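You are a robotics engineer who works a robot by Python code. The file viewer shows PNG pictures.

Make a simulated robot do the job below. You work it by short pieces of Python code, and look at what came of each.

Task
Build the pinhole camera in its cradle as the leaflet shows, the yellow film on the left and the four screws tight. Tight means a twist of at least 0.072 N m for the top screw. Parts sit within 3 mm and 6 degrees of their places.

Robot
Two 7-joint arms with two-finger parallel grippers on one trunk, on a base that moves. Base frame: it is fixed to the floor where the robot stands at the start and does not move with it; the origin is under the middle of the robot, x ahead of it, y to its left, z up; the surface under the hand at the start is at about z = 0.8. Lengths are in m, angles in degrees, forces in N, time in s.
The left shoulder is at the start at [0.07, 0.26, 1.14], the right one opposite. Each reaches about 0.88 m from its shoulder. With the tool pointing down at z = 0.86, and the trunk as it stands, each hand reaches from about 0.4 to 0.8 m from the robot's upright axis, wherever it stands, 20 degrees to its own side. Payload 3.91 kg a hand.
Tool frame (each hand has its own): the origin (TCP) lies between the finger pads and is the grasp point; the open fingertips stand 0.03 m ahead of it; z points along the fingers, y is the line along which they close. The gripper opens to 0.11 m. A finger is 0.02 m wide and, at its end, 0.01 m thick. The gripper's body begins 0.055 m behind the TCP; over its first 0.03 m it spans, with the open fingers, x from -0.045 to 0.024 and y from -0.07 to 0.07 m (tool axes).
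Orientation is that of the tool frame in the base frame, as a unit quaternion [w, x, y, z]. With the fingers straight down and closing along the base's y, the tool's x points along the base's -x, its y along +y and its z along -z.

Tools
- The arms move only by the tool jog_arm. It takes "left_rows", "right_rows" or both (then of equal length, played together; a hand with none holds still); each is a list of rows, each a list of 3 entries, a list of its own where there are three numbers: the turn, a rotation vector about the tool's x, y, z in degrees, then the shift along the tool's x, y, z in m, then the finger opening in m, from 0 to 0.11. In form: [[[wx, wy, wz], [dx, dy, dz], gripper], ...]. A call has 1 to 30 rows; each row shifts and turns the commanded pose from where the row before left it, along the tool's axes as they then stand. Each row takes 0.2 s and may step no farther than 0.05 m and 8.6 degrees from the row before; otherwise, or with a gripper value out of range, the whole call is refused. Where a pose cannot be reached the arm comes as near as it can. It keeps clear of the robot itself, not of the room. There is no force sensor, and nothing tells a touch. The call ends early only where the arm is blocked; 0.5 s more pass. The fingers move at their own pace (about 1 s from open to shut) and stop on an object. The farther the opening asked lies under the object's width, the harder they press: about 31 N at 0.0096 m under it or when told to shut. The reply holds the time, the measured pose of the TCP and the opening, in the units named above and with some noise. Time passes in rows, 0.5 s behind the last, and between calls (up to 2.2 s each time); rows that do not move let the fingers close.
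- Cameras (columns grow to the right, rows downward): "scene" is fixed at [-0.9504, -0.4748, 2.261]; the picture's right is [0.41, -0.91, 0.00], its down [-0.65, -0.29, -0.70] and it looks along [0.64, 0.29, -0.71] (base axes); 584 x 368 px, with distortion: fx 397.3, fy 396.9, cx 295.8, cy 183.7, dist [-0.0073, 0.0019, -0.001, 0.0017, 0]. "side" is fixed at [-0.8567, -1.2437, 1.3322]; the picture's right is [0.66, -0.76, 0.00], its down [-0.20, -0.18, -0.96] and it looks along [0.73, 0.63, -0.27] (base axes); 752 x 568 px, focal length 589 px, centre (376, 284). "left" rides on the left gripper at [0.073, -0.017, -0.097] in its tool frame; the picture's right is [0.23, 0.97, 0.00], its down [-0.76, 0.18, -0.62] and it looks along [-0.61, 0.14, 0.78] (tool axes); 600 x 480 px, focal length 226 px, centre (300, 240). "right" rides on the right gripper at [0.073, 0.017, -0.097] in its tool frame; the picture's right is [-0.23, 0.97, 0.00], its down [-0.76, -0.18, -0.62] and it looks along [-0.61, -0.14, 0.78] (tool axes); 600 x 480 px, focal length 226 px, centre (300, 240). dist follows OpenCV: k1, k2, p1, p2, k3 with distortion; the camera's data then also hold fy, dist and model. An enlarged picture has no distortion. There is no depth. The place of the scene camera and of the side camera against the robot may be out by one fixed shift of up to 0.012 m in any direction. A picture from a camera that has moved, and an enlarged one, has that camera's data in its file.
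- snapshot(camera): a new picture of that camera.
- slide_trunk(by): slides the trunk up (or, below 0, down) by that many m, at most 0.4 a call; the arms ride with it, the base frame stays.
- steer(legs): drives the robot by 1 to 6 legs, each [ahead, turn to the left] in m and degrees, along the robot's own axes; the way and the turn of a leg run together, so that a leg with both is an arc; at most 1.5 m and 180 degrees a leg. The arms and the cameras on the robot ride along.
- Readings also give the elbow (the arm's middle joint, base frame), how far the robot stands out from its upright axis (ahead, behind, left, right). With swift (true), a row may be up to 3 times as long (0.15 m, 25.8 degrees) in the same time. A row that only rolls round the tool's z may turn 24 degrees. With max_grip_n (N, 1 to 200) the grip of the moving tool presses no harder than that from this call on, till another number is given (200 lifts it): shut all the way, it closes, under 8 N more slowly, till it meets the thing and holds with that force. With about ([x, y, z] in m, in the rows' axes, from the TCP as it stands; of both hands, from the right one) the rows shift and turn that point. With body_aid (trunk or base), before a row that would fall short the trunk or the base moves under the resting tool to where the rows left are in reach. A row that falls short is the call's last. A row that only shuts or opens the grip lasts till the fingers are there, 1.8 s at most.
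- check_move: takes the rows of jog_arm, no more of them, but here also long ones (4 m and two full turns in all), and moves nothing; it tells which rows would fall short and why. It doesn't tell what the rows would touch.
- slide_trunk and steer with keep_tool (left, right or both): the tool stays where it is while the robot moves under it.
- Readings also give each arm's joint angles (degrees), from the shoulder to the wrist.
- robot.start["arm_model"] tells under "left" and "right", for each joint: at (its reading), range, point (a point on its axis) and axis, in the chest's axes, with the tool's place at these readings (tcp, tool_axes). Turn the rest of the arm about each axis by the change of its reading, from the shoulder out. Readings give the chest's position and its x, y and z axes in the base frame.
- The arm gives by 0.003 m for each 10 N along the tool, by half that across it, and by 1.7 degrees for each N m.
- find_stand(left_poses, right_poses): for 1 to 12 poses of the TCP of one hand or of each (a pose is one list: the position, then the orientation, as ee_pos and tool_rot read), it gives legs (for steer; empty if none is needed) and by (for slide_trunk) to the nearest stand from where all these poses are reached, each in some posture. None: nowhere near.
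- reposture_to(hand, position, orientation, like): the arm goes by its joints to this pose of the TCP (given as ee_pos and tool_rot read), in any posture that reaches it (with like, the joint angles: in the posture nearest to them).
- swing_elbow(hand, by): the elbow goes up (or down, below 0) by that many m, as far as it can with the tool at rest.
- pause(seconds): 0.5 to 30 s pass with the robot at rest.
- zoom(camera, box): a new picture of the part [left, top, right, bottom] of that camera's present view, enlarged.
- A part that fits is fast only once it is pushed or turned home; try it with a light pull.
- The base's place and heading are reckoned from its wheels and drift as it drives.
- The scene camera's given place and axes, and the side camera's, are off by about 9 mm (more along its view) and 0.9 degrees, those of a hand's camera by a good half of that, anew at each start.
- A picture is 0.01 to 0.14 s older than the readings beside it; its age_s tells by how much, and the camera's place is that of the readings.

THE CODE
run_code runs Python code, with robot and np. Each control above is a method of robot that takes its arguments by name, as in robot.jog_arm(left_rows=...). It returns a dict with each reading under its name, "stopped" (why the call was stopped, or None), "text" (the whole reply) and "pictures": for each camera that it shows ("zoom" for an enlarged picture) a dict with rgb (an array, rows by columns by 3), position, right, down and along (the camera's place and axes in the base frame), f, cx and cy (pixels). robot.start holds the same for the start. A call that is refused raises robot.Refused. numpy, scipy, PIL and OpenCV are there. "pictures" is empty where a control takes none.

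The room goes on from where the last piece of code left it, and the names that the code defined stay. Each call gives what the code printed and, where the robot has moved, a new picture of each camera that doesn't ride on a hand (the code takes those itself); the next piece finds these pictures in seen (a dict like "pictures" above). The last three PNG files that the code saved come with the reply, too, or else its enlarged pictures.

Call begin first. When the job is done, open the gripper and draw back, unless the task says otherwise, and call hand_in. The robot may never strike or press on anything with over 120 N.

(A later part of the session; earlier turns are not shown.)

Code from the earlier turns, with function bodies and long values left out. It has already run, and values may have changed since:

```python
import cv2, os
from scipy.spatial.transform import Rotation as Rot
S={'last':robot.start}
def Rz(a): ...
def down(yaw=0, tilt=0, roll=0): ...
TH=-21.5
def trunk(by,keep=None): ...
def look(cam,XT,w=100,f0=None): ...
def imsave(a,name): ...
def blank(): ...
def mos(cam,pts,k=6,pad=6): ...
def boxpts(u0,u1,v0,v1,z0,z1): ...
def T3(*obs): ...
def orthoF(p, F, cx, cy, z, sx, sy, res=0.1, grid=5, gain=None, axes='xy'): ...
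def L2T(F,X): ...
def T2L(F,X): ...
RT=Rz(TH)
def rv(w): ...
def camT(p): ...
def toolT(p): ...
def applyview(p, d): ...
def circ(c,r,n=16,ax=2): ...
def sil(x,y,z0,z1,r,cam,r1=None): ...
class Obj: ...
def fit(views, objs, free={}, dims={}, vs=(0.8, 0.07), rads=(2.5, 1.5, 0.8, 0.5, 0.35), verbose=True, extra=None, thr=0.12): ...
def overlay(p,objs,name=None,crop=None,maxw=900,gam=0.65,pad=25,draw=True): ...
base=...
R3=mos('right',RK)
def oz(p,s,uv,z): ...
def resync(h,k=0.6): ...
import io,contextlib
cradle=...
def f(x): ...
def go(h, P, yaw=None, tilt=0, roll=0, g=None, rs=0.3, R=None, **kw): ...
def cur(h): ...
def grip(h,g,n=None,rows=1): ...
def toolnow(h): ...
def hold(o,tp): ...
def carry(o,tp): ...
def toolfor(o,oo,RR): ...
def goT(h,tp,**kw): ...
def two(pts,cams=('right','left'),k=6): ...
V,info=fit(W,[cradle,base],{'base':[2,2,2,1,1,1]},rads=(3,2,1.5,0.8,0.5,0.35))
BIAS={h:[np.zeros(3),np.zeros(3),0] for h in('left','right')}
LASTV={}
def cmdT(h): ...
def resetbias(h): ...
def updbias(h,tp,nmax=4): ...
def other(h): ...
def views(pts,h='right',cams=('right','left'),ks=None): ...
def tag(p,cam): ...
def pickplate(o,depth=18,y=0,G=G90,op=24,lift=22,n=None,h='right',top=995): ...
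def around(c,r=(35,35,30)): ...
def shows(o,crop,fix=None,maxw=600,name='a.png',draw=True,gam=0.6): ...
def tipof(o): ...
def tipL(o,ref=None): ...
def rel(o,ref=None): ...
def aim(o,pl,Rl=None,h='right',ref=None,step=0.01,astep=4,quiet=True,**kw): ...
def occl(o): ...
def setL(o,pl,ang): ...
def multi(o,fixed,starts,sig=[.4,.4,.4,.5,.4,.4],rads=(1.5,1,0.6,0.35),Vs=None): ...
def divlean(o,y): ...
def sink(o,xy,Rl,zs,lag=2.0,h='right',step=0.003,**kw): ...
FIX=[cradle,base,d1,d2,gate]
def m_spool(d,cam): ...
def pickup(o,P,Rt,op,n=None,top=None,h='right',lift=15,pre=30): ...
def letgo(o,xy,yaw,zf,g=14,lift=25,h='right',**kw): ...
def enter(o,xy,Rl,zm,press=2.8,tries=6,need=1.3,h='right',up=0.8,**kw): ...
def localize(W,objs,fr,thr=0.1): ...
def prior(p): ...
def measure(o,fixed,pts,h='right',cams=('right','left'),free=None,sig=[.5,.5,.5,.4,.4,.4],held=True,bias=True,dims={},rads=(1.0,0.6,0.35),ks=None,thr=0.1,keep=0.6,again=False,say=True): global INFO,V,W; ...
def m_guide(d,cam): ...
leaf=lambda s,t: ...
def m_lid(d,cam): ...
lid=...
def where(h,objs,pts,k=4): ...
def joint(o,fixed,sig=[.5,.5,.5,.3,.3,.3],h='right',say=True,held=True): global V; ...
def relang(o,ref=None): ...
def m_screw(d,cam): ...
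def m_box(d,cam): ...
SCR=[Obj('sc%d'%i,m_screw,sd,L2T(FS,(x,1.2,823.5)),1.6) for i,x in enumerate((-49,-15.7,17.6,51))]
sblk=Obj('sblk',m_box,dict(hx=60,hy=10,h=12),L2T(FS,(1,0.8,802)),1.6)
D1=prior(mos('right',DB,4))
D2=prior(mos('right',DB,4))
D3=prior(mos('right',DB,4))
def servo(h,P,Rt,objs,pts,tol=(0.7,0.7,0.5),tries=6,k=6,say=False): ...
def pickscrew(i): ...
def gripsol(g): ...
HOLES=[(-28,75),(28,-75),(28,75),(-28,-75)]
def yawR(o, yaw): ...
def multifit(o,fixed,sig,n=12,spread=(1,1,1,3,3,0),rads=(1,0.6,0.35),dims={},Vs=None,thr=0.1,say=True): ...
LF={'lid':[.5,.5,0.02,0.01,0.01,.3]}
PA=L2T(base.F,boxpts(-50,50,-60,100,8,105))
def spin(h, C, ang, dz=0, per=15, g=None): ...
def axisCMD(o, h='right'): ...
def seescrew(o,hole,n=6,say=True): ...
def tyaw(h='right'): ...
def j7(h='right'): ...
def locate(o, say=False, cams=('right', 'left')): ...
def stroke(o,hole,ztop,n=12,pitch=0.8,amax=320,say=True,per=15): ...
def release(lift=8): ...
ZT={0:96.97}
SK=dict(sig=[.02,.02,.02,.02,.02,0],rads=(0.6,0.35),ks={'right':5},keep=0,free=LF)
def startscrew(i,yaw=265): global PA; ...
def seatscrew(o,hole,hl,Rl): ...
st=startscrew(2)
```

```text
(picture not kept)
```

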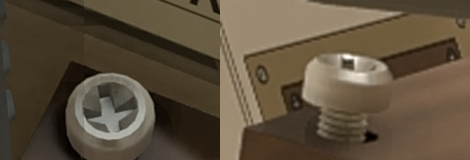

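```python
def pickscrew(i):
    o=SCR[i]; rest=[s for s in SCR[i:]]; Rt=RT.T@down(TH+181.6); P=o.o+[0,0,23.8]
    goT('right',(P+[0,0,90],Rt),g=20,quiet=True); goT('right',(P+[0,0,20],Rt),quiet=True,step=0.03,rs=0.5); resetbias('right')
    pts=np.array(boxpts(o.o[0]-60,o.o[0]+30,-695,-668,802,826))
    servo('right',P+[0,0,8],Rt,rest+[sblk],pts,tol=(3,3,3))
    p=servo('right',P,Rt,rest+[sblk],pts)
    hold(o,toolT(p)); grip('right',0,15,rows=3)
    go('right',cur('right')+[0,0,18],step=0.004,rs=0,quiet=True)
    go('right',cur('right')+[-20,20,90],step=0.03,quiet=True)
    o.rel=(np.array([o.rel[0][0],0.0,o.rel[0][2]]),o.rel[1]); carry(o,toolnow('right')); resetbias('right'); print(o.rel[0])
go('right',cur('right')+[0,0,30],quiet=True,rs=0)
trunk(-0.035,keep='both')
st=startscrew(3)
```

```text
chest [-0.0266, -0.2093, 1.2655]
 servo 1 e [-0.03  0.56  0.85] 79/141
 servo 6 e [-0.72 -0.07  0.68] 113/142
right opening 8.0
[ 0.7098  0.     24.4827]
sc3 @[-27.34 -75.11 96.23] [ 0.2 0.2 83.5] | 19/34 7/29 loc 338/381 828/973 slip [ 0. 0. -0.] [-0. -0. -0.] dev [ 0.8 0.2 -0.8]
lid hole [-27.49 -75.55]
sc3 @[-27.51 -75.21 93.65] [-0.2 -0.1 83.5] | 20/34 8/31 loc 335/378 816/972 slip [ 0. 0. -0.] [ 0. -0. -0.] dev [-0.1 0.3 0.7]
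at 662 s; pictures: scene, side, z.png, a.png
```

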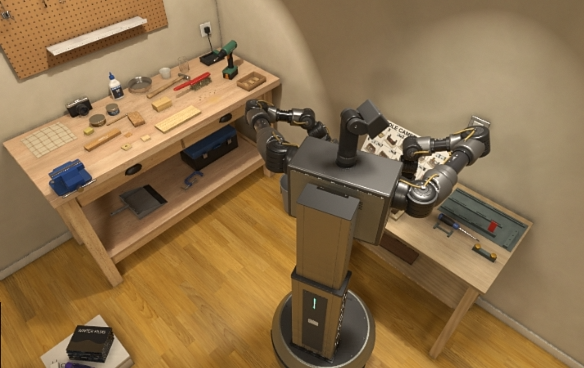

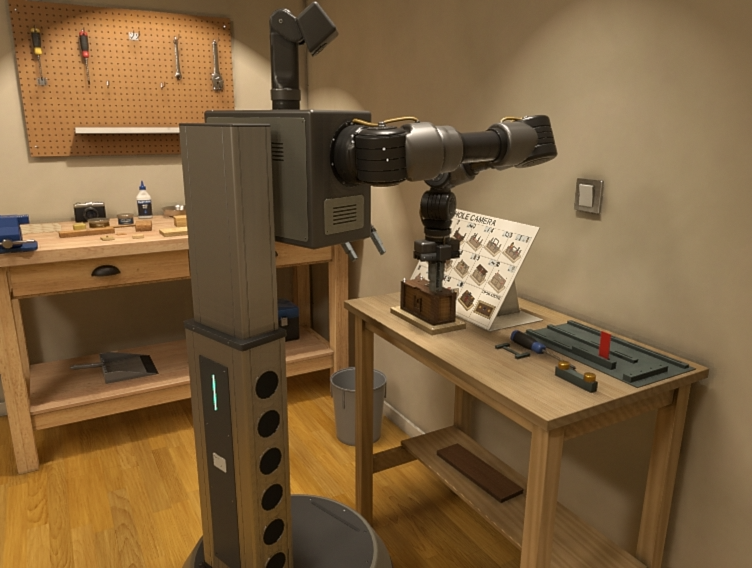

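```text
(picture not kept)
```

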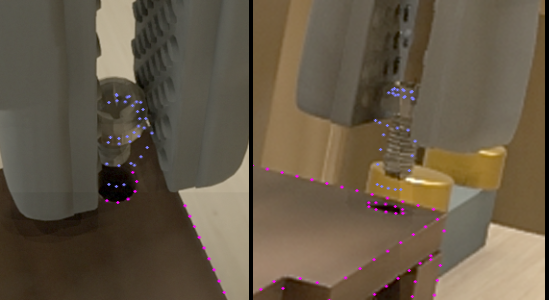

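```python
o,hole,hl,Rl=st
multifit(o,FIX,[.6,.6,.6,1,1,0],n=30,spread=(1.2,1.8,1.2,1,1,0),rads=(1.2,.8,.5,.35))
tp=toolT(V[0]); hold(o,tp); print(o.rel[0])
shows(o,L2T(base.F,boxpts(hole[0]-10,hole[0]+10,hole[1]-10,hole[1]+10,88,112)),maxw=400)
```

```text
M sc3 @[-27.69 -77.94  94.  ] [-1.5 -0.2 83.5] [(28, 29), (6, 24)]
[-2.0723 -0.2076 24.1368]
at 662 s; pictures: a.png
```

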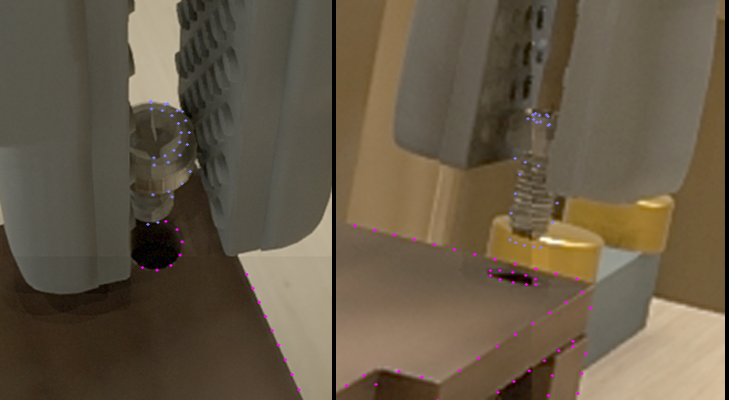

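```python
def rayfit(o,fixed,sig,ds,rads=(.5,.35)):
    c=camT(V[0])[0]; o0=o.o.copy(); R_=o.R.copy(); d=(o0-c)/np.linalg.norm(o0-c); best=None
    for s in ds:
        o.o=o0+d*s; o.R=R_.copy(); _,I=fit(V,[occl(x) for x in fixed]+[o],{o.name:sig},vs=(0.05,0.01),rads=rads,verbose=False,thr=0.1)
        Q=list(I['q'].values()); s_=np.mean([a/max(b,1) for a,b in Q]); print(s,Q,end='; ')
        if best is None or s_>best[0]: best=(s_,o.o.copy(),o.R.copy())
    o.o,o.R=best[1:]; print(); print(rel(o))
o.R=base.R@Rz(83.5)
rayfit(o,FIX,[.2,.2,.2,.5,.5,0],(-3,-2.5,-2,-1.5,-1,-.5,0))
hold(o,tp); print(o.rel[0])
shows(o,L2T(base.F,boxpts(hole[0]-10,hole[0]+10,hole[1]-10,hole[1]+10,88,112)),maxw=400)
```

```text
-3 [(26, 32), (5, 28)]; -2.5 [(28, 32), (11, 27)]; -2 [(27, 32), (10, 27)]; -1.5 [(28, 32), (13, 26)]; -1 [(27, 29), (15, 26)]; -0.5 [(29, 29), (12, 24)]; 0 [(28, 29), (4, 25)]; 
sc3 @[-27.89 -77.47  94.85] [ 0.   0.  83.5]
[-1.5522 -0.0694 23.289 ]
at 662 s; pictures: a.png
```

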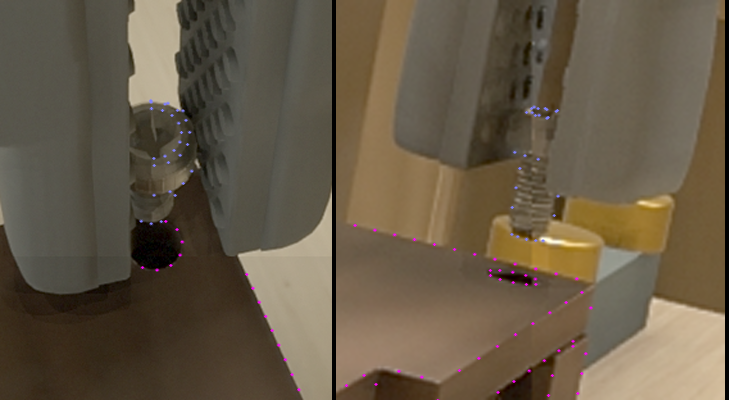

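```python
Rl=yawR(o,265)
aim(o,(*hl,93),Rl); measure(o,FIX,PA,**SK)
seatscrew(o,hole,hl,Rl)
```

```text
sc3 @[-27.63 -75.79 93.17] [-0. 0. 83.4] | 26/29 12/25 loc 338/387 821/973 slip [ 0. 0. -0.] [-0. 0. 0.] dev [-0.3 -0.3 0.2]
sc3 @[-27.44 -75.41 86.84] [ 0. -0. 83.4] | 23/25 13/20 loc 343/388 803/969 slip [ 0. 0. -0.] [ 0. -0. 0.] dev [ 0.1 -0.1 -0.3]
sc3 @[-28.29 -75.01 83.46] [-0.1 0. 83.3] | 21/25 9/17 loc 341/392 755/928 slip [ 0. 0. -0.] [ 0. -0. 0.] dev [ 0.5 -0.3 2.1]
    base @[ 0.71 -0.42  7.52] [-0.  -0.   0.1]
True lid @[-0.8  -0.11 84.15] [-0.  -0.   0.2]
turned -211.9
right opening 22.0
 M sc3 @[-28.26 -74.86  82.93] [ 0.2  0.1 -0. ] [(47, 50), (22, 37)]
{0: 96.97, 1: np.float64(97.59813030391825), 2: np.float64(97.62318079613283), 3: np.float64(97.72960143001798)} lid @[-0.7  -0.15 84.15] [-0.  -0.   0.2]
at 672 s; pictures: scene, side, z.png, b.png
```

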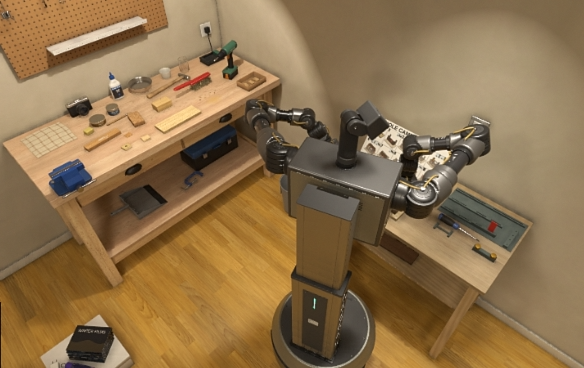

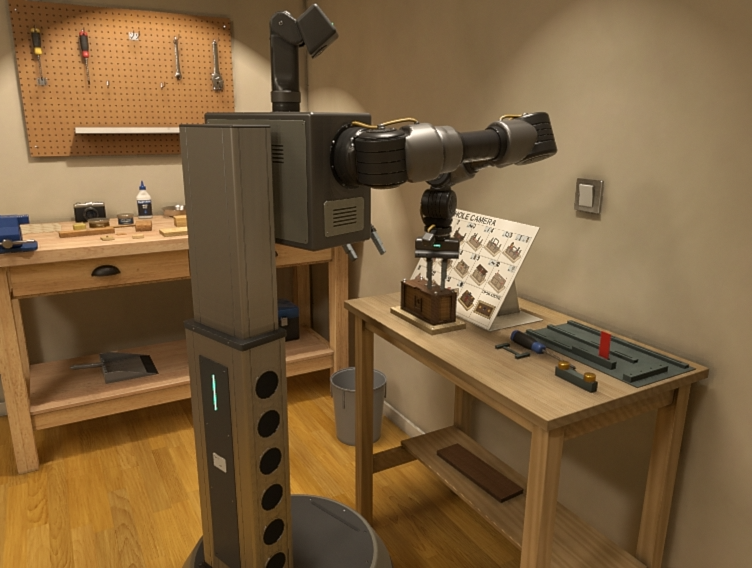

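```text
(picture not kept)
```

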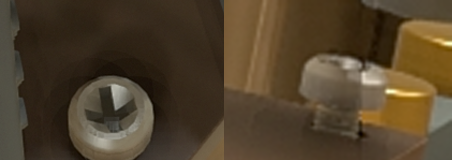

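```python
go('right',cur('right')+[0,0,10],quiet=True,rs=0)
trunk(0.06,keep='both'); resetbias('right'); resync('right',.5)
def rundown(i,stop=0.35):
    o=SCR[i]; hole=HOLES[i]
    C=L2T(base.F,(*hole,0)); go('right',(C[0],C[1],max(cur('right')[2],945)),g=22,quiet=True,rs=0)
    while ZT[i]-94.9>stop+0.12:
        a=min(320,(ZT[i]-94.9-stop)/0.8*360)
        ang=stroke(o,hole,ZT[i],n=12,amax=a); exp_=ZT[i]+0.8*ang/360
        release(12); z=seescrew(o,hole,n=3,say=False); print('  screw',i,'top %.2f expected %.2f'%(z,exp_),rel(lid))
        if z>exp_+0.45: print('not advancing'); ZT[i]=z; break
        ZT[i]=0.5*(z+exp_)
rundown(3); blank()
```

```text
chest [-0.0262, -0.2084, 1.323]
right opening 8.3
 e [ 0.4 -0.8 -0. ] turned -320 grip 8.3 8.3
right opening 22.5
  screw 3 top 97.03 expected 97.02 lid @[-0.88 -0.48 84.15] [-0.  -0.   0.1]
right opening 8.4
 e [0.3 0.3 0.1] turned -320 grip 8.4 8.4
right opening 22.6
  screw 3 top 96.91 expected 96.31 lid @[-0.95 -0.48 84.14] [-0. -0. -0.]
not advancing
at 702 s; pictures: scene, side, z.png
```

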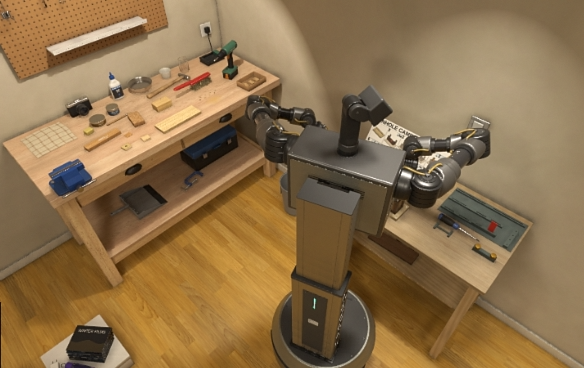

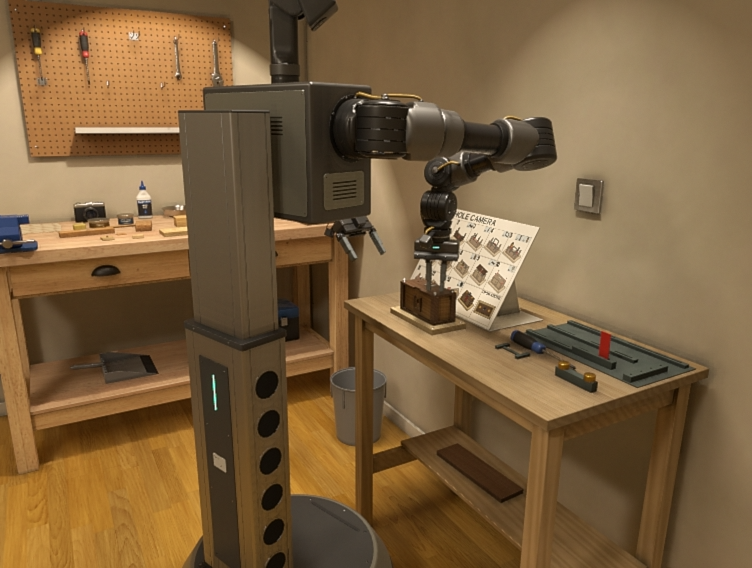

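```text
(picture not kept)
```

```python
def zscan(o,hole,zs,say=True):
    res=[]
    for z in zs:
        o.R=base.R.copy(); o.o=L2T(base.F,(*hole,z))
        _,I=fit(V,[occl(x) for x in FIX if x is not o]+[o],{o.name:[.2,.2,.15,.01,.01,0]},vs=(0.05,0.01),rads=(.4,.3),verbose=False,thr=0.1)
        Q=list(I['q'].values()); res.append((np.mean([a/max(b,1) for a,b in Q]),T2L(base.F,o.o)[2],o.o.copy()))
    b=max(res,key=lambda r:r[0]); o.o=b[2]
    if say: print(' '.join('%.2f:%.2f'%(r[1],r[0]) for r in res))
    return b[1]
o=SCR[3]; print(zscan(o,HOLES[3],np.arange(95.5,97.6,0.3)))
def scpic(i,name='b.png',draw=False,w=300):
    hole=HOLES[i]; ims=[overlay(p,[SCR[i]],crop=L2T(base.F,boxpts(hole[0]-7,hole[0]+7,hole[1]-7,hole[1]+7,89,98)),maxw=w,pad=5,gam=.8,draw=draw) for p in V]; H=max(i.shape[0] for i in ims)
    im=np.hstack([np.pad(i,((0,H-i.shape[0]),(0,4),(0,0))) for i in ims]); imsave(im,name); return im
scpic(3,draw=True);
```

```text
95.54:0.51 95.84:0.64 96.10:0.67 96.35:0.67 96.65:0.45 97.00:0.54 97.27:0.46
96.0990793596311
at 702 s; pictures: b.png
```

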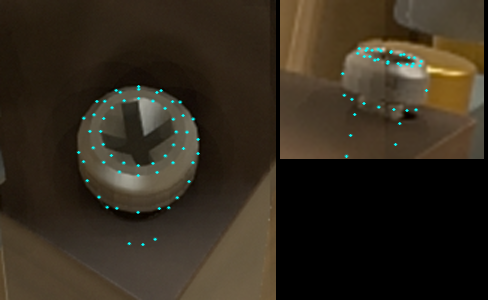

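```python
ZT[3]=96.25
def rundown(i,stop=0.35):
    o=SCR[i]; hole=HOLES[i]
    C=L2T(base.F,(*hole,0)); go('right',(C[0],C[1],max(cur('right')[2],945)),g=22,quiet=True,rs=0)
    while ZT[i]-94.9>stop+0.12:
        a=min(320,(ZT[i]-94.9-stop)/0.8*360)
        with contextlib.redirect_stdout(io.StringIO()):
            ang=stroke(o,hole,ZT[i],n=12,amax=a); exp_=ZT[i]+0.8*ang/360; g=S['last']['right_opening']
            release(12); o.o=L2T(base.F,(*hole,exp_)); locate(o); z=zscan(o,hole,exp_+np.arange(-0.5,1.01,0.25),False)
        print('screw',i,'turned %d grip %.1f top %.2f expected %.2f'%(ang,g*1000,z,exp_),rel(lid))
        if z>exp_+0.45: print('not advancing'); ZT[i]=z; return False
        ZT[i]=0.5*(z+exp_)
    return True
for i in (3,1):
    if not rundown(i): break
    go('right',cur('right')+[0,0,10],quiet=True,rs=0)
print(ZT); scpic(i);
```

```text
screw 3 turned -320 grip 8.3 top 95.53 expected 95.54 lid @[-0.84 -0.39 84.13] [-0. -0.  0.]
screw 3 turned -127 grip 8.3 top 95.25 expected 95.25 lid @[-0.95 -0.36 84.13] [-0. -0.  0.]
screw 1 turned -320 grip 8.0 top 96.91 expected 96.89 lid @[-1.03 -0.35 84.12] [-0.  -0.  -0.3]
screw 1 turned -320 grip 8.1 top 95.97 expected 96.19 lid @[-0.31 -0.23 84.12] [-0.  -0.  -0.2]
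screw 1 turned -320 grip 8.0 top 95.14 expected 95.37 lid @[-0.4   0.18 84.11] [-0.  -0.  -0.2]
{0: 96.97, 1: np.float64(95.25324517057267), 2: np.float64(97.62318079613283), 3: np.float64(95.25100603945896)}
at 770 s; pictures: scene, side, z.png, b.png
```

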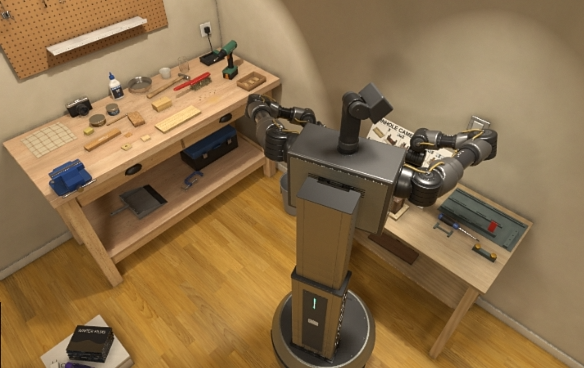

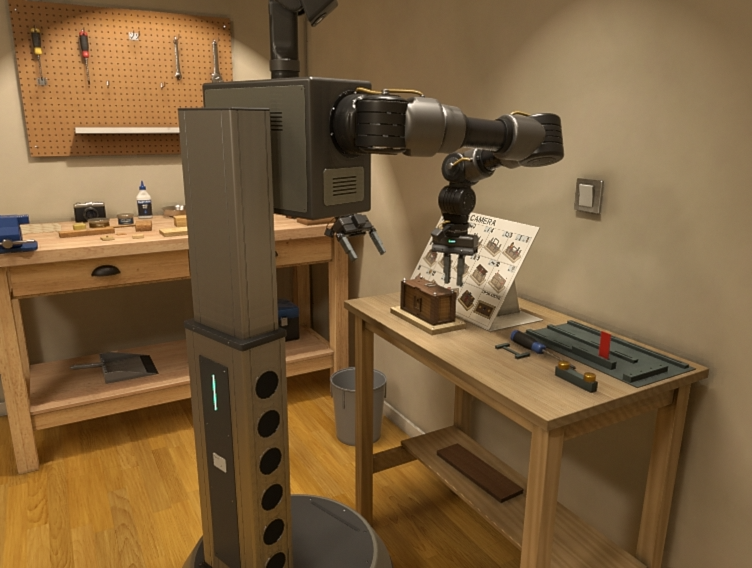

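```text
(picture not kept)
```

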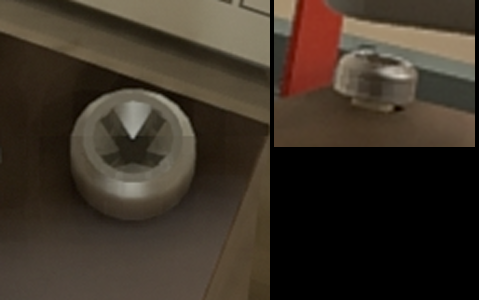

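```python
for i in (2,0):
    if not rundown(i): break
    go('right',cur('right')+[0,0,10],quiet=True,rs=0)
print(ZT); scpic(i)
```

```text
screw 2 turned -313 grip 8.1 top 96.93 expected 96.93 lid @[-0.1  -0.69 84.11] [-0.  -0.  -0.2]
screw 2 turned -312 grip 8.3 top 96.23 expected 96.24 lid @[-0.59 -0.26 84.11] [-0.  -0.  -0.1]
screw 2 turned -313 grip 8.3 top 95.53 expected 95.54 lid @[-0.58 -0.24 84.11] [-0.  -0.  -0.1]
screw 2 turned -126 grip 8.4 top 95.24 expected 95.25 lid @[-0.52 -0.13 84.12] [-0.  -0.  -0.1]
screw 0 turned -320 grip 8.1 top 96.24 expected 96.26 lid @[-0.44  0.27 84.12] [-0. -0. -0.]
screw 0 turned -317 grip 8.2 top 95.55 expected 95.55 lid @[-0.4  -0.08 84.12] [ 0.  -0.   0.1]
screw 0 turned -133 grip 8.1 top 95.28 expected 95.25 lid @[-0.26 -0.18 84.12] [ 0. -0.  0.]
{0: np.float64(95.26424546057524), 1: np.float64(95.25324517057267), 2: np.float64(95.24574157932362), 3: np.float64(95.25100603945896)}
at 865 s; pictures: scene, side, z.png, b.png
```

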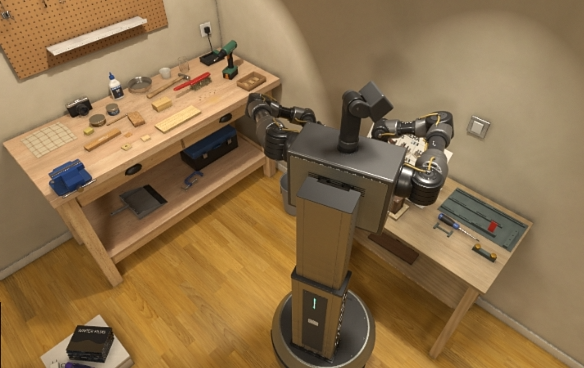

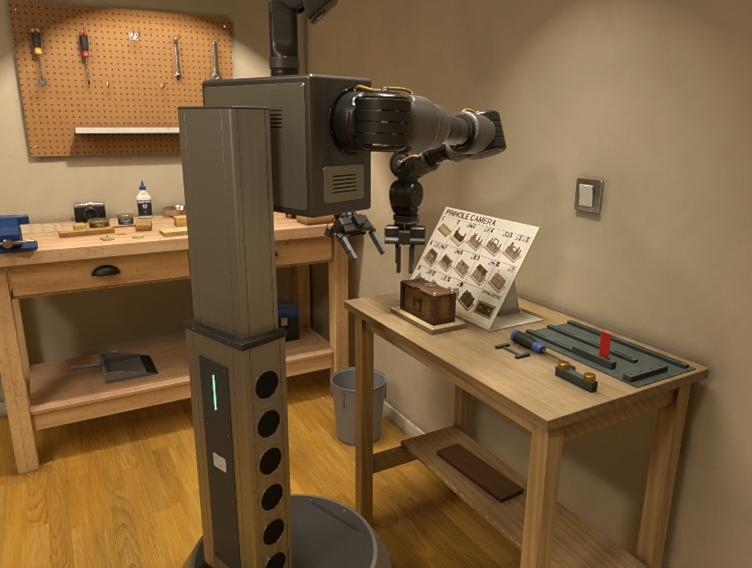

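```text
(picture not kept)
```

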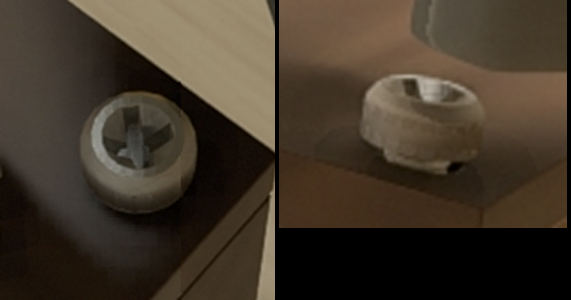

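```python
def gripscrew(i,n,back=True,ztip=91.0,turn=None,tol=1.0):
    o=SCR[i]; hole=HOLES[i]; C=L2T(base.F,(*hole,0)); zt=base.o[2]+ztip+29.6
    c=cur('right'); B=BIAS['right']
    go('right',(C[0]-B[0][0],C[1]-B[0][1],max(c[2],zt+5)),g=22,rs=0,quiet=True,step=0.02)
    a=(j7()+160) if turn is None else j7()+turn-160
    if back and abs(a)>3: spin('right',cur('right'),a,per=22)
    yw=tyaw(); Rt=RT.T@down(TH+yw)
    for k in range(7):
        B=BIAS['right']; P=np.array([C[0],C[1],zt+(3 if k==0 else 0)])+(k>1)*0.35*(-1)**k*np.array([1,1,0])
        goT('right',(P-B[0],rv(-B[1])@Rt),rs=0,quiet=True,step=0.004)
        o.o=L2T(base.F,(*hole,ZT[i])); tp=locate(o); updbias('right',tp,3); C=L2T(base.F,(*hole,0)); e=tp[0]-np.array([C[0],C[1],zt])
        if k and np.hypot(*e[:2])<tol and abs(e[2])<0.5: break
    ex=(-e*[1,1,0])@tp[1]; grip('right',0,n,rows=2); S['ex']=np.array([ex[0],0,0]); print(' e',e.round(1))
def turn(ang,per=8,pitch=0.8):
    cc=cmdT('right'); spin('right',cc[0]+cc[1]@S['ex'],ang,pitch*ang/360,per=per)
def headview(i,res=0.06,size=12):
    p=look('right',L2T(base.F,(*HOLES[i],ZT[i]))/1000,100)
    tp=toolT(p); c=tp[0]+tp[1]@(S['ex']+[0,0,0]); zt=base.o[2]+ZT[i]
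    (q,),I=localize([prior(mos('right',PA/1000,4))],[cradle,occl(base),lid],{})
    d=np.r_[toolT(q)[0]-tp[0],Rot.from_matrix(toolT(q)[1]@tp[1].T).as_rotvec(degrees=True)]; p=applyview(p,d)
    im=orthoF(p,base.F,*HOLES[i],ZT[i],size,size,res,0,0.7); return im,q
gripscrew(0,12); ims=[headview(0)[0]]; tot=0
for k in range(10):
    turn(-30); tot+=30; im,q=headview(0); cv2.putText(im,str(tot),(2,14),0,0.5,(255,255,0),1); ims.append(im)
print(S['last']['right_opening']); ims.append(ims[0]*0)
imsave(np.vstack([np.hstack(ims[:6]),np.hstack(ims[6:])]),'a.png')
```

```text
right opening 8.4
 e [0.1 0.2 0.5]
0.0083
at 883 s; pictures: scene, side, z.png, a.png
```

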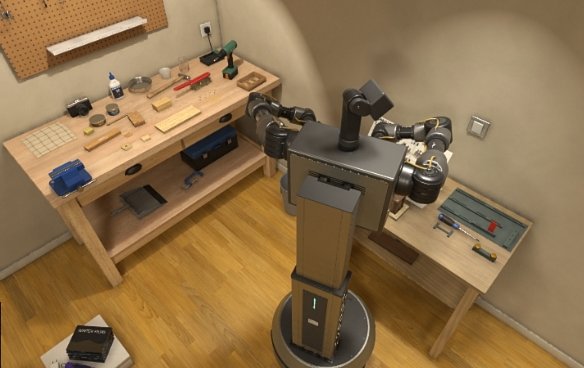

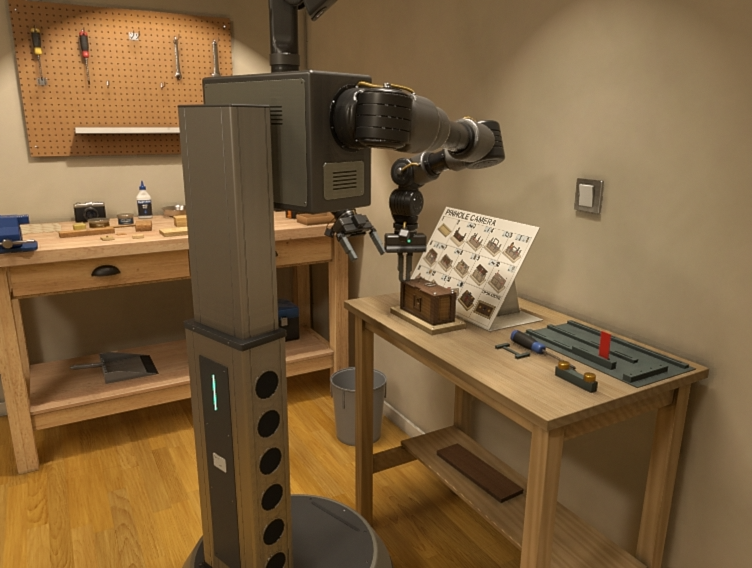

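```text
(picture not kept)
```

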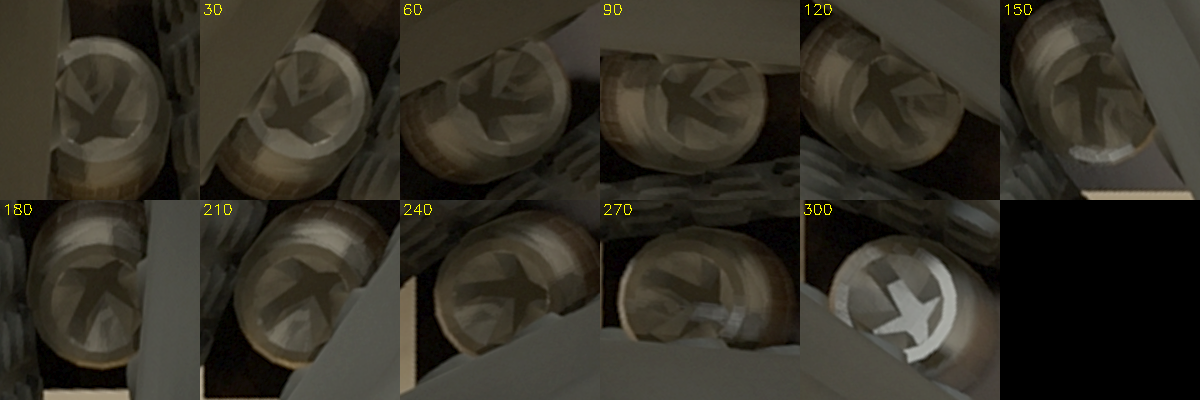

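```python
def yawnow(n=1):
    out=[]
    for k in range(n):
        p=prior(mos('right',PA/1000,5)); p['vs']=(0.8,0.5)
        (q,),I=fit([p],[cradle,occl(base),lid],{'lid':[.3,.3,.02,.01,.01,.3]},rads=(2,1.2,.7,.4,.3),verbose=False,thr=0.1); tp=toolT(q)
        out.append(np.r_[tp[0],Rot.from_matrix(tp[1]@cmdT('right')[1].T).as_rotvec(degrees=True),I['sd'][5]])
    return np.mean(out,0)
def readrot():
    return np.r_[toolnow('right')[0],Rot.from_matrix(toolnow('right')[1]@cmdT('right')[1].T).as_rotvec(degrees=True)]
def springback():
    S['last']=robot.pause(seconds=0.5); a=yawnow(); ra=readrot(); ja=np.array(S['last']['right_joint angles'])
    grip('right',22); S['last']=robot.pause(seconds=0.5); b=yawnow(); rb=readrot(); jb=np.array(S['last']['right_joint angles'])
    print(' vision',(a-b)[:6].round(3),'sd %.3f'%a[6],'\n reading',(ra-rb).round(3),'joints',(ja-jb).round(1))
    return (a-b)[5],(ra-rb)[5]
springback()
go('right',cur('right')+[0,0,12],step=0.006,rs=0,quiet=True)
o=SCR[0]; locate(o); print(zscan(o,HOLES[0],np.arange(94,95.5,0.25))); scpic(0,w=350);
```

```text
right opening 22.3
 vision [ 0.236  0.657 -0.302 -0.041 -0.168  0.011] sd 0.060 
 reading [ 0.863  1.63  -1.3    0.     0.     0.   ] joints [ 0.1  0.   0.  -0.1  0.   0.1  0. ]
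94.00:0.40 94.29:0.64 94.57:0.85 94.74:0.79 94.98:0.69 95.21:0.73
94.57303575067134
at 886 s; pictures: scene, side, z.png, b.png
```

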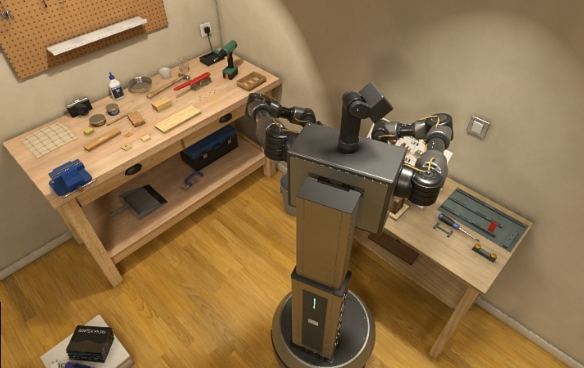

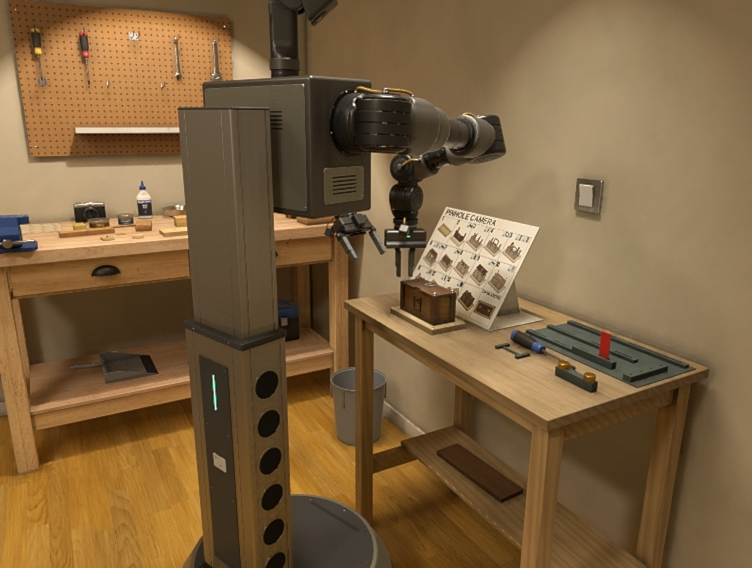

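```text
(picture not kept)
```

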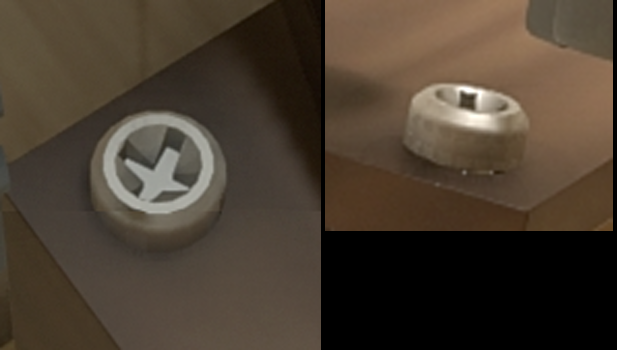

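```python
ZT[0]=94.58
def toolview(i,size=11,res=0.07):
    tp=toolnow('right'); zz=tp[0][2]-(base.o[2]+ZT[i])
    p=look('right',(tp[0]+tp[1]@(S['ex']+[0,0,25.8]))/1000,100); t=toolT(p)
    return orthoF(p,(t[0],t[1]@np.diag([-1,1,-1])),-S['ex'][0],0,-26,size,size,res,0,0.6)
def watch(i,steps,step=30,name='a.png',cols=8):
    ims=[toolview(i)]; tot=0
    for k in range(steps):
        turn(-step,pitch=0.8 if ZT[i]>94.15 else 0); tot+=step; ZT[i]=max(94.1,ZT[i]-0.8*step/360); im=toolview(i); cv2.putText(im,str(tot),(2,14),0,0.5,(255,255,0),1); ims.append(im)
    print('opening',S['last']['right_opening'],'J7',j7()); S['ims']=list(ims)
    while len(ims)%cols: ims.append(ims[0]*0)
    imsave(np.vstack([np.hstack(ims[k:k+cols]) for k in range(0,len(ims),cols)]),name)
gripscrew(0,12,ztip=90.8); watch(0,10,cols=6)
```

```text
right opening 8.2
 e [-0.2  0.1  0. ]
opening 0.0082 J7 137.5
at 906 s; pictures: scene, side, z.png, a.png
```

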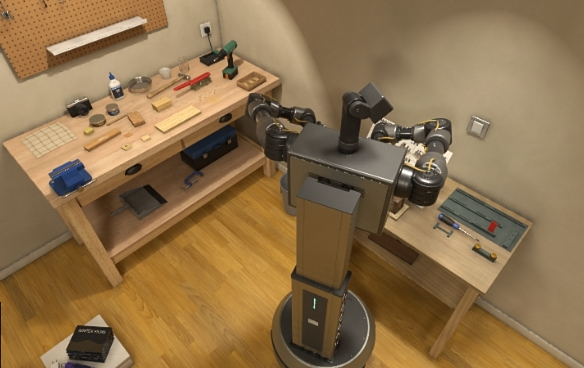

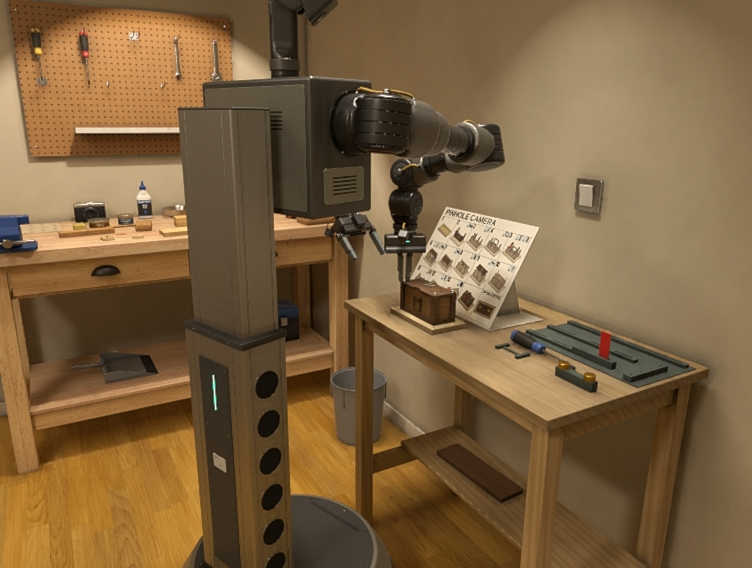

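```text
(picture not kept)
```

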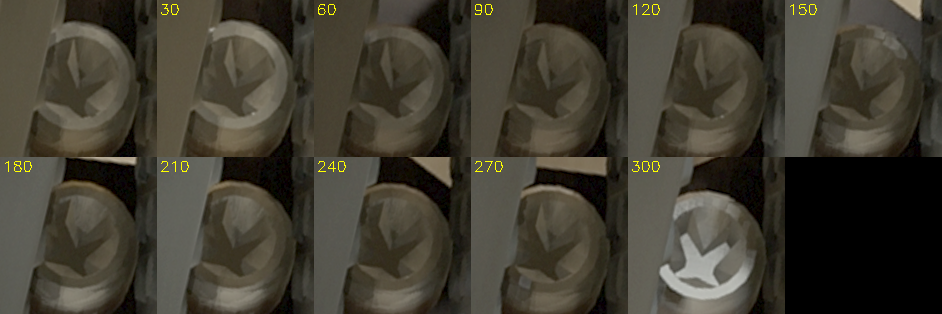

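```python
springback()
go('right',cur('right')+[0,0,12],step=0.006,rs=0,quiet=True)
o=SCR[0]; locate(o); print(zscan(o,HOLES[0],np.arange(93.3,95,0.25))); print(rel(lid)); scpic(0,w=350);
```

```text
right opening 22.2
 vision [ 0.062 -0.024  0.126  0.002  0.063  0.015] sd 0.059 
 reading [-0.093 -0.037  0.     0.     0.     0.   ] joints [ 0.   0.   0.   0.1  0.  -0.1  0.1]
93.38:0.65 93.59:0.65 93.83:0.77 94.04:0.85 94.25:0.79 94.48:0.76 94.77:0.55
94.03689869780125
lid @[-0.68 -0.49 84.12] [ 0.  -0.  -0.2]
at 909 s; pictures: scene, side, z.png, b.png
```

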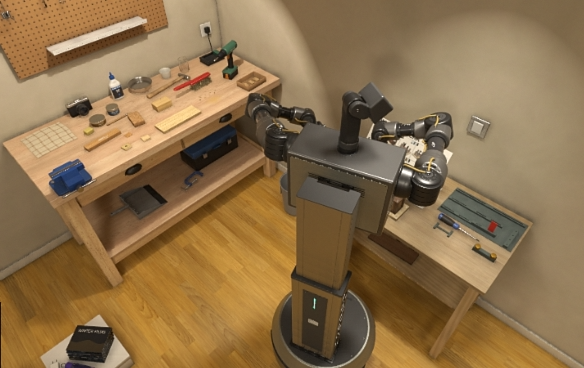

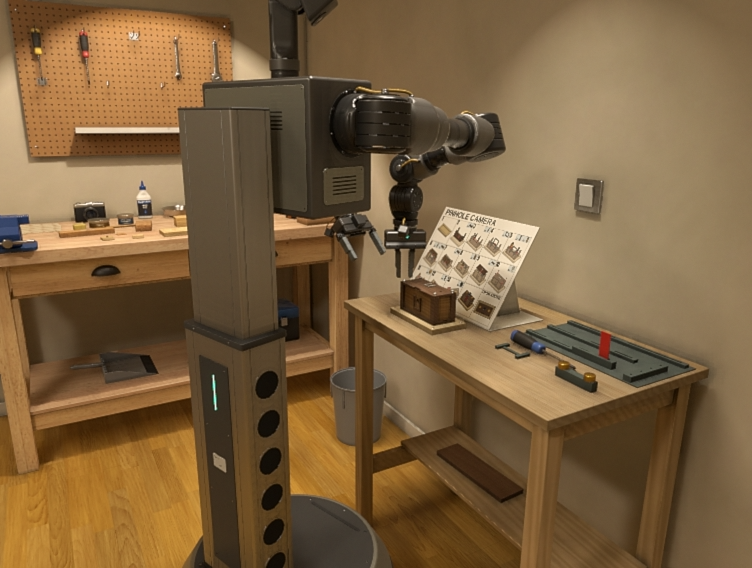

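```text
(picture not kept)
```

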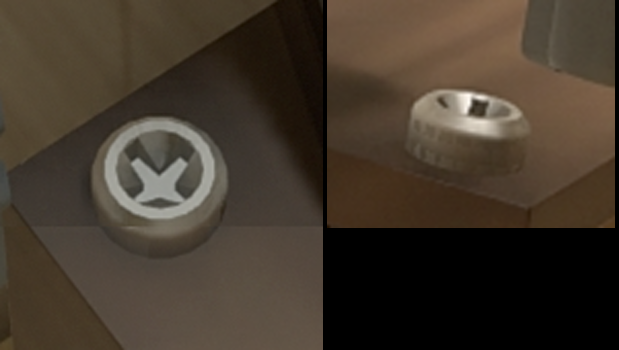

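```python
ZT[0]=93.95
def watch(i,steps,step=30,name='a.png',cols=8,zmin=93.8):
    ims=[toolview(i)]; tot=0
    for k in range(steps):
        turn(-step,pitch=0.8 if ZT[i]>zmin+0.3 else 0); tot+=step; ZT[i]=max(zmin,ZT[i]-0.8*step/360); im=toolview(i); cv2.putText(im,str(tot),(2,14),0,0.5,(255,255,0),1); ims.append(im)
    print('opening',S['last']['right_opening'],'J7',j7()); S['ims']=list(ims)
    while len(ims)%cols: ims.append(ims[0]*0)
    imsave(np.vstack([np.hstack(ims[k:k+cols]) for k in range(0,len(ims),cols)]),name)
gripscrew(0,12,ztip=90.8,turn=150); watch(0,7,step=20,cols=8)
```

```text
right opening 8.1
 e [-0.4  0.1  0.1]
opening 0.0083 J7 146.7
at 920 s; pictures: scene, side, z.png, a.png
```

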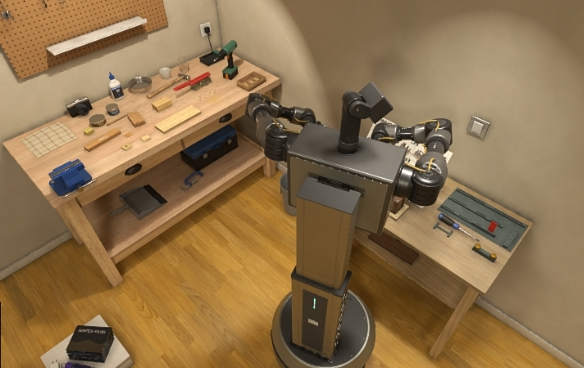

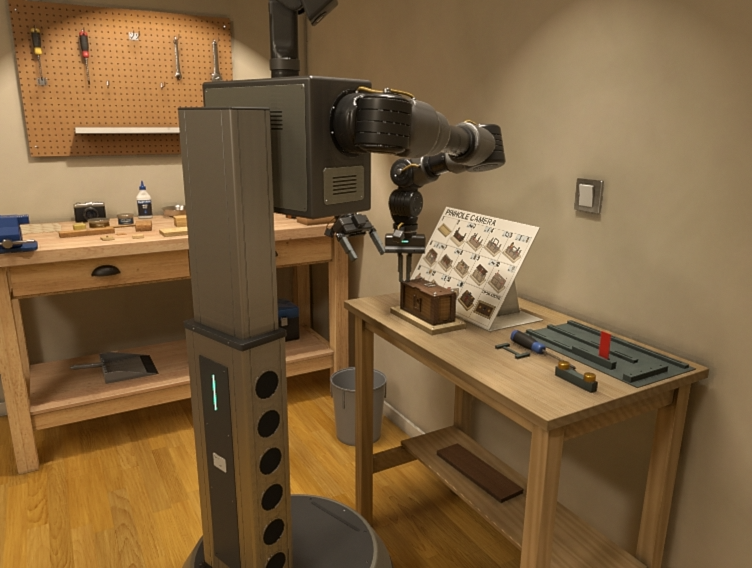

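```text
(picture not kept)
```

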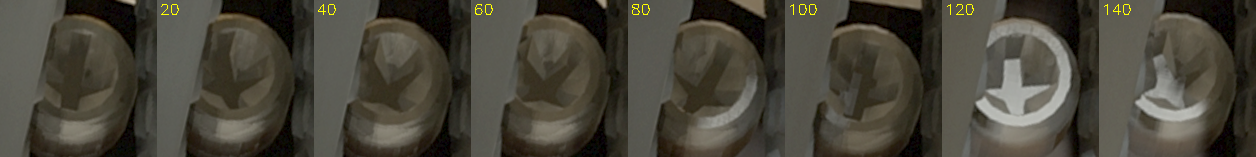

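```python
springback()
def topview(i,yaw=None,say=True):
    # camera straight above the screw, fingers well clear
    o=SCR[i]; C=L2T(base.F,(*HOLES[i],0)); yw=tyaw() if yaw is None else yaw; Rt=RT.T@down(TH+yw)
    go('right',(*cur('right')[:2],max(cur('right')[2],935)),g=40,rs=0,quiet=True,step=0.008)
    if yaw is not None:
        d=(yaw-tyaw()+180)%360-180
        if j7()-d>165: d+=360
        if j7()-d<-165: d-=360
        if abs(d)>1: spin('right',cur('right'),d,per=22)
    P=np.array([C[0],C[1],942])-Rt@np.array([62,17,0]); goT('right',(P,Rt),rs=0,quiet=True,step=0.025)
    o.o=L2T(base.F,(*HOLES[i],ZT[i])); locate(o); p=V[0]
    q=look('right',o.o/1000,100); q=applyview(q,np.r_[toolT(p)[0]-toolT(q)[0],Rot.from_matrix(toolT(p)[1]@toolT(q)[1].T).as_rotvec(degrees=True)])
    im=orthoF(q,base.F,*HOLES[i],ZT[i]-1.5,11,11,0.05,0,0.7); a=crossang(im)
    cv2.putText(im,'%.1f'%a,(2,14),0,0.5,(255,255,0),1); return im,a
def crossang(im,res=0.05):
    g=cv2.GaussianBlur(im.astype(np.float32).mean(2),(0,0),1.5); gx=cv2.Sobel(g,cv2.CV_32F,1,0); gy=-cv2.Sobel(g,cv2.CV_32F,0,1)
    n=g.shape[0]; yy,xx=np.mgrid[:n,:n]-n/2+.5; m=(np.hypot(xx,yy)*res<2.1); w=np.hypot(gx,gy)*m; th=np.arctan2(gy,gx)
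    a=np.angle((w**1.5*np.exp(4j*th)).sum())/4
    for k in range(3):
        d=(th-a+np.pi/4)%(np.pi/2)-np.pi/4; ww=w**1.5*np.exp(-(d/0.2)**2); a+=(ww*d).sum()/ww.sum()
    return np.degrees(a)%90
TV=[topview(0,90)]; imsave(TV[0][0],'a.png')
```

```text
right opening 21.9
 vision [-0.059 -0.23   0.185 -0.037  0.05  -0.017] sd 0.049 
 reading [-0.113 -0.259  0.1    0.     0.     0.   ] joints [0.  0.  0.  0.1 0.  0.  0. ]
at 925 s; pictures: scene, side, z.png, a.png
```

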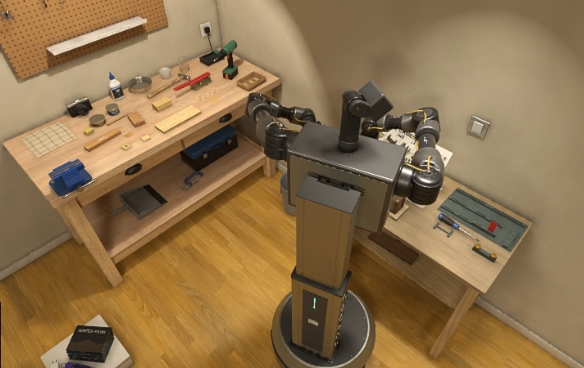

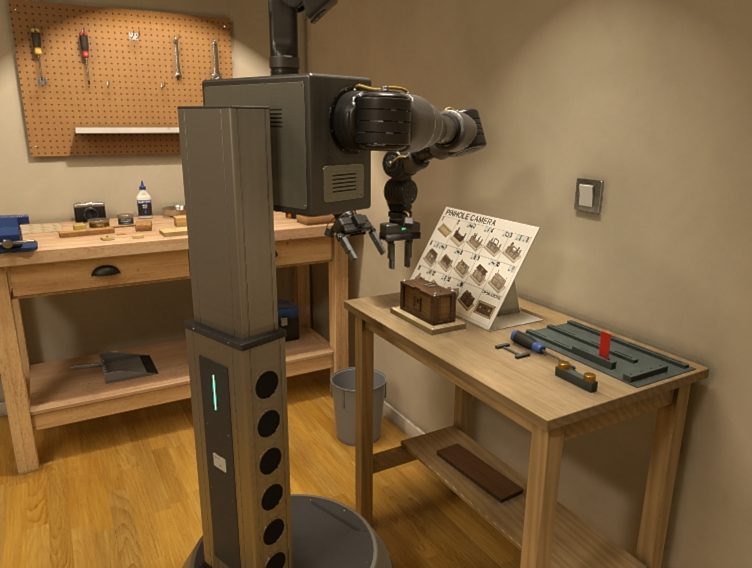

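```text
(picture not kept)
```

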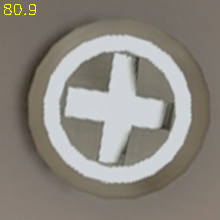

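```python
s_=0.72222
ka=oz(D2,s_,(401,232),836); kb=oz(D2,s_,(200,283),836); print(ka,kb)
print(T3((D2,s_,(401,232)),(R3,.5,(741,373))))
imsave(np.hstack([orthoF(p,(np.array([560,-637,0]),1.6),0,0,836,44,110,0.2,10,0.7) for p in(D1,D2)]),'a.png')
```

```text
[ 562.  -600.4  836. ] [ 564.3 -669.4  836. ]
(array([ 560.3, -601.1,  833. ]), [0.4, 0.4])
at 925 s; pictures: a.png
```

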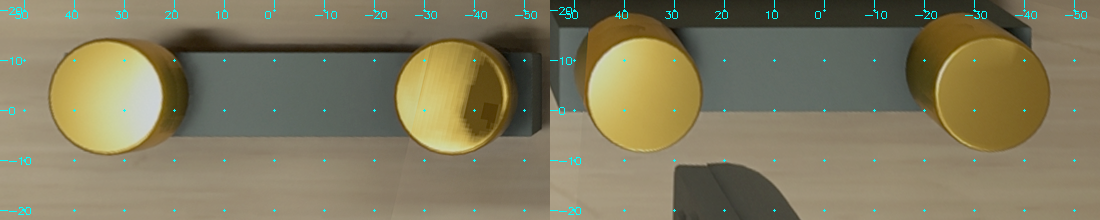

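```python
def m_knob(d,cam):
    r,H,ch,rp,L=d['r'],d['H'],d['ch'],d['rp'],d['L']
    E=sil(0,0,-H+0.5,-ch,r,cam)+circ((0,0,-H),r-0.2,24)+[e for e in circ((0,0,-ch*0.5),r-ch*0.25,24) if (e[0]+e[1])[:2]@cam[:2]<0]+[e for e in circ((0,0,-ch*0.2),r-ch*0.6,24) if (e[0]+e[1])[:2]@cam[:2]>0]
    if d.get('pin',0): E+=sil(0,0,-H-L+1,-H,rp,cam)+circ((0,0,-H-L),rp*0.6,8)
    return E,[(0,0,-H,-ch*0.6,r-0.15),(0,0,-H-L,-H,rp)]
m_knob.viewdep=True
kd=dict(r=11.5,H=12,ch=0.8,rp=2,L=14)
KN=[Obj('kn%d'%i,m_knob,kd,L2T((np.array([560,-637,0]),1.6),(1.8,y,833.5)),1.6) for i,y in enumerate((35,-34.5))]
KN[1].d=KN[0].d
kblk=Obj('kblk',m_box,dict(hx=8,hy=45,h=20),L2T((np.array([560,-637,0]),1.6),(1.8,0.3,800)),1.6)
KV,I=fit([D1,D2,D3],KN+[kblk,cradle],dict({o.name:[1,1,1,.01,.01,0] for o in KN},kblk=[1,1,.02,0,0,.3]),dict([(('kblk',k),1.5) for k in kblk.d]+[(('kn0',k),1) for k in('r','H')]),rads=(3,2,1.3,.8,.5,.35))
KC=np.array(boxpts(548,575,-685,-588,800,835))
imsave(np.hstack([overlay(p,KN+[kblk],crop=KC,maxw=450,gam=.8)[:270] for p in KV[:2]]),'a.png')
```

```text
inl 0:kn0 29/34 0:kn1 20/37 0:kblk 78/86 1:kn0 32/38 1:kn1 25/36 1:kblk 93/111 1:cradle 41/60 2:kn0 22/30 2:kblk 2/32
 view 0 [-0.57 -0.23 -0.39 -0.    0.02  0.01]
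 view 1 [-0.28 -0.65 -0.87 -0.05  0.    0.01]
 view 2 [ 0.28  0.12 -0.18  0.01 -0.01  0.01]
  kn0 o=[ 560.94 -602.19  833.47] ang=[-0.  -0.   1.6] sd [0.3  0.36 0.31 0.01 0.01 0.  ]
  kn1 o=[ 562.87 -672.19  833.5 ] ang=[-0.  -0.   1.6] sd [0.33 0.4  0.39 0.01 0.01 0.  ]
  kblk o=[ 561.91 -636.13  800.  ] ang=[0.   0.   1.62] sd [0.3  0.37 0.02 0.   0.   0.08]
  kblk.hx=8.96(0.04), kblk.hy=45.02(0.17), kblk.h=21.12(0.21), kn0.r=12.03(0.04), kn0.H=12.73(0.25)
Traceback (most recent call last):
  File "code122", line 14, in <module>
    imsave(np.hstack([overlay(p,KN+[kblk],crop=KC,maxw=450,gam=.8)[:270] for p in KV[:2]]),'a.png')
           ~~~~~~~~~^^^^^^^^^^^^^^^^^^^^^^^^^^^^^^^^^^^^^^^^^^^^^^^^^^^^^^^^^^^^^^^^^^^^^^
ValueError: all the input array dimensions except for the concatenation axis must match exactly, but along dimension 0, the array at index 0 has size 270 and the array at index 1 has size 253
at 925 s; pictures: none, as the robot has not moved
```

```python
def hs(ims,name='a.png'):
    H=max(i.shape[0] for i in ims); imsave(np.hstack([np.pad(i,((0,H-i.shape[0]),(0,4),(0,0))) for i in ims]),name)
go('right',(510,-200,985),92,quiet=True,g=40); go('right',(580,-450,975),92,quiet=True)
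k0=KN[0]; Rt=RT.T@down(TH+91.6); P=k0.o+[0,0,29.6-6]
goT('right',(P+[0,0,60],Rt),quiet=True); goT('right',(P+[0,0,15],Rt),quiet=True,rs=0.5); resetbias('right')
KP=np.array(boxpts(548,575,-685,-588,800,835))
def slip(n,trav):
    servo('right',P,Rt,KN+[kblk],KP,tol=(.8,1.2,1),k=5)
    grip('right',0,n,rows=3)
    go('right',cur('right')-[0,0,trav],step=0.001,rs=0,quiet=True)
    def z():
        p=prior(mos('right',KP/1000,5)); 
        (p,),I=fit([p],KN+[kblk],{},vs=(1.5,.07),rads=(3,2,1.2,.7,.35),verbose=False); LASTV.pop('right',None); return toolT(p)[0][2]
    LASTV.pop('right',None); r0=toolnow('right')[0][2]; a=z(); grip('right',40); S['last']=robot.pause(seconds=0.5); r1=toolnow('right')[0][2]; b=z()
    print('N',n,'cmd %.1f'%cur('right')[2],'held: read %.1f vision %.2f; open: read %.1f vision %.2f'%(r0,a,r1,b),'-> force %.1f N'%((a-b)/0.3))
slip(6,12)
```

```text
servo 2 e [ 0.78 -0.36  0.59] 233/300
right opening 22.9
right opening 40.4
N 6 cmd 845.1 held: read 848.6 vision 847.34; open: read 846.3 vision 844.80 -> force 8.5 N
at 939 s; pictures: scene, side, z.png
```

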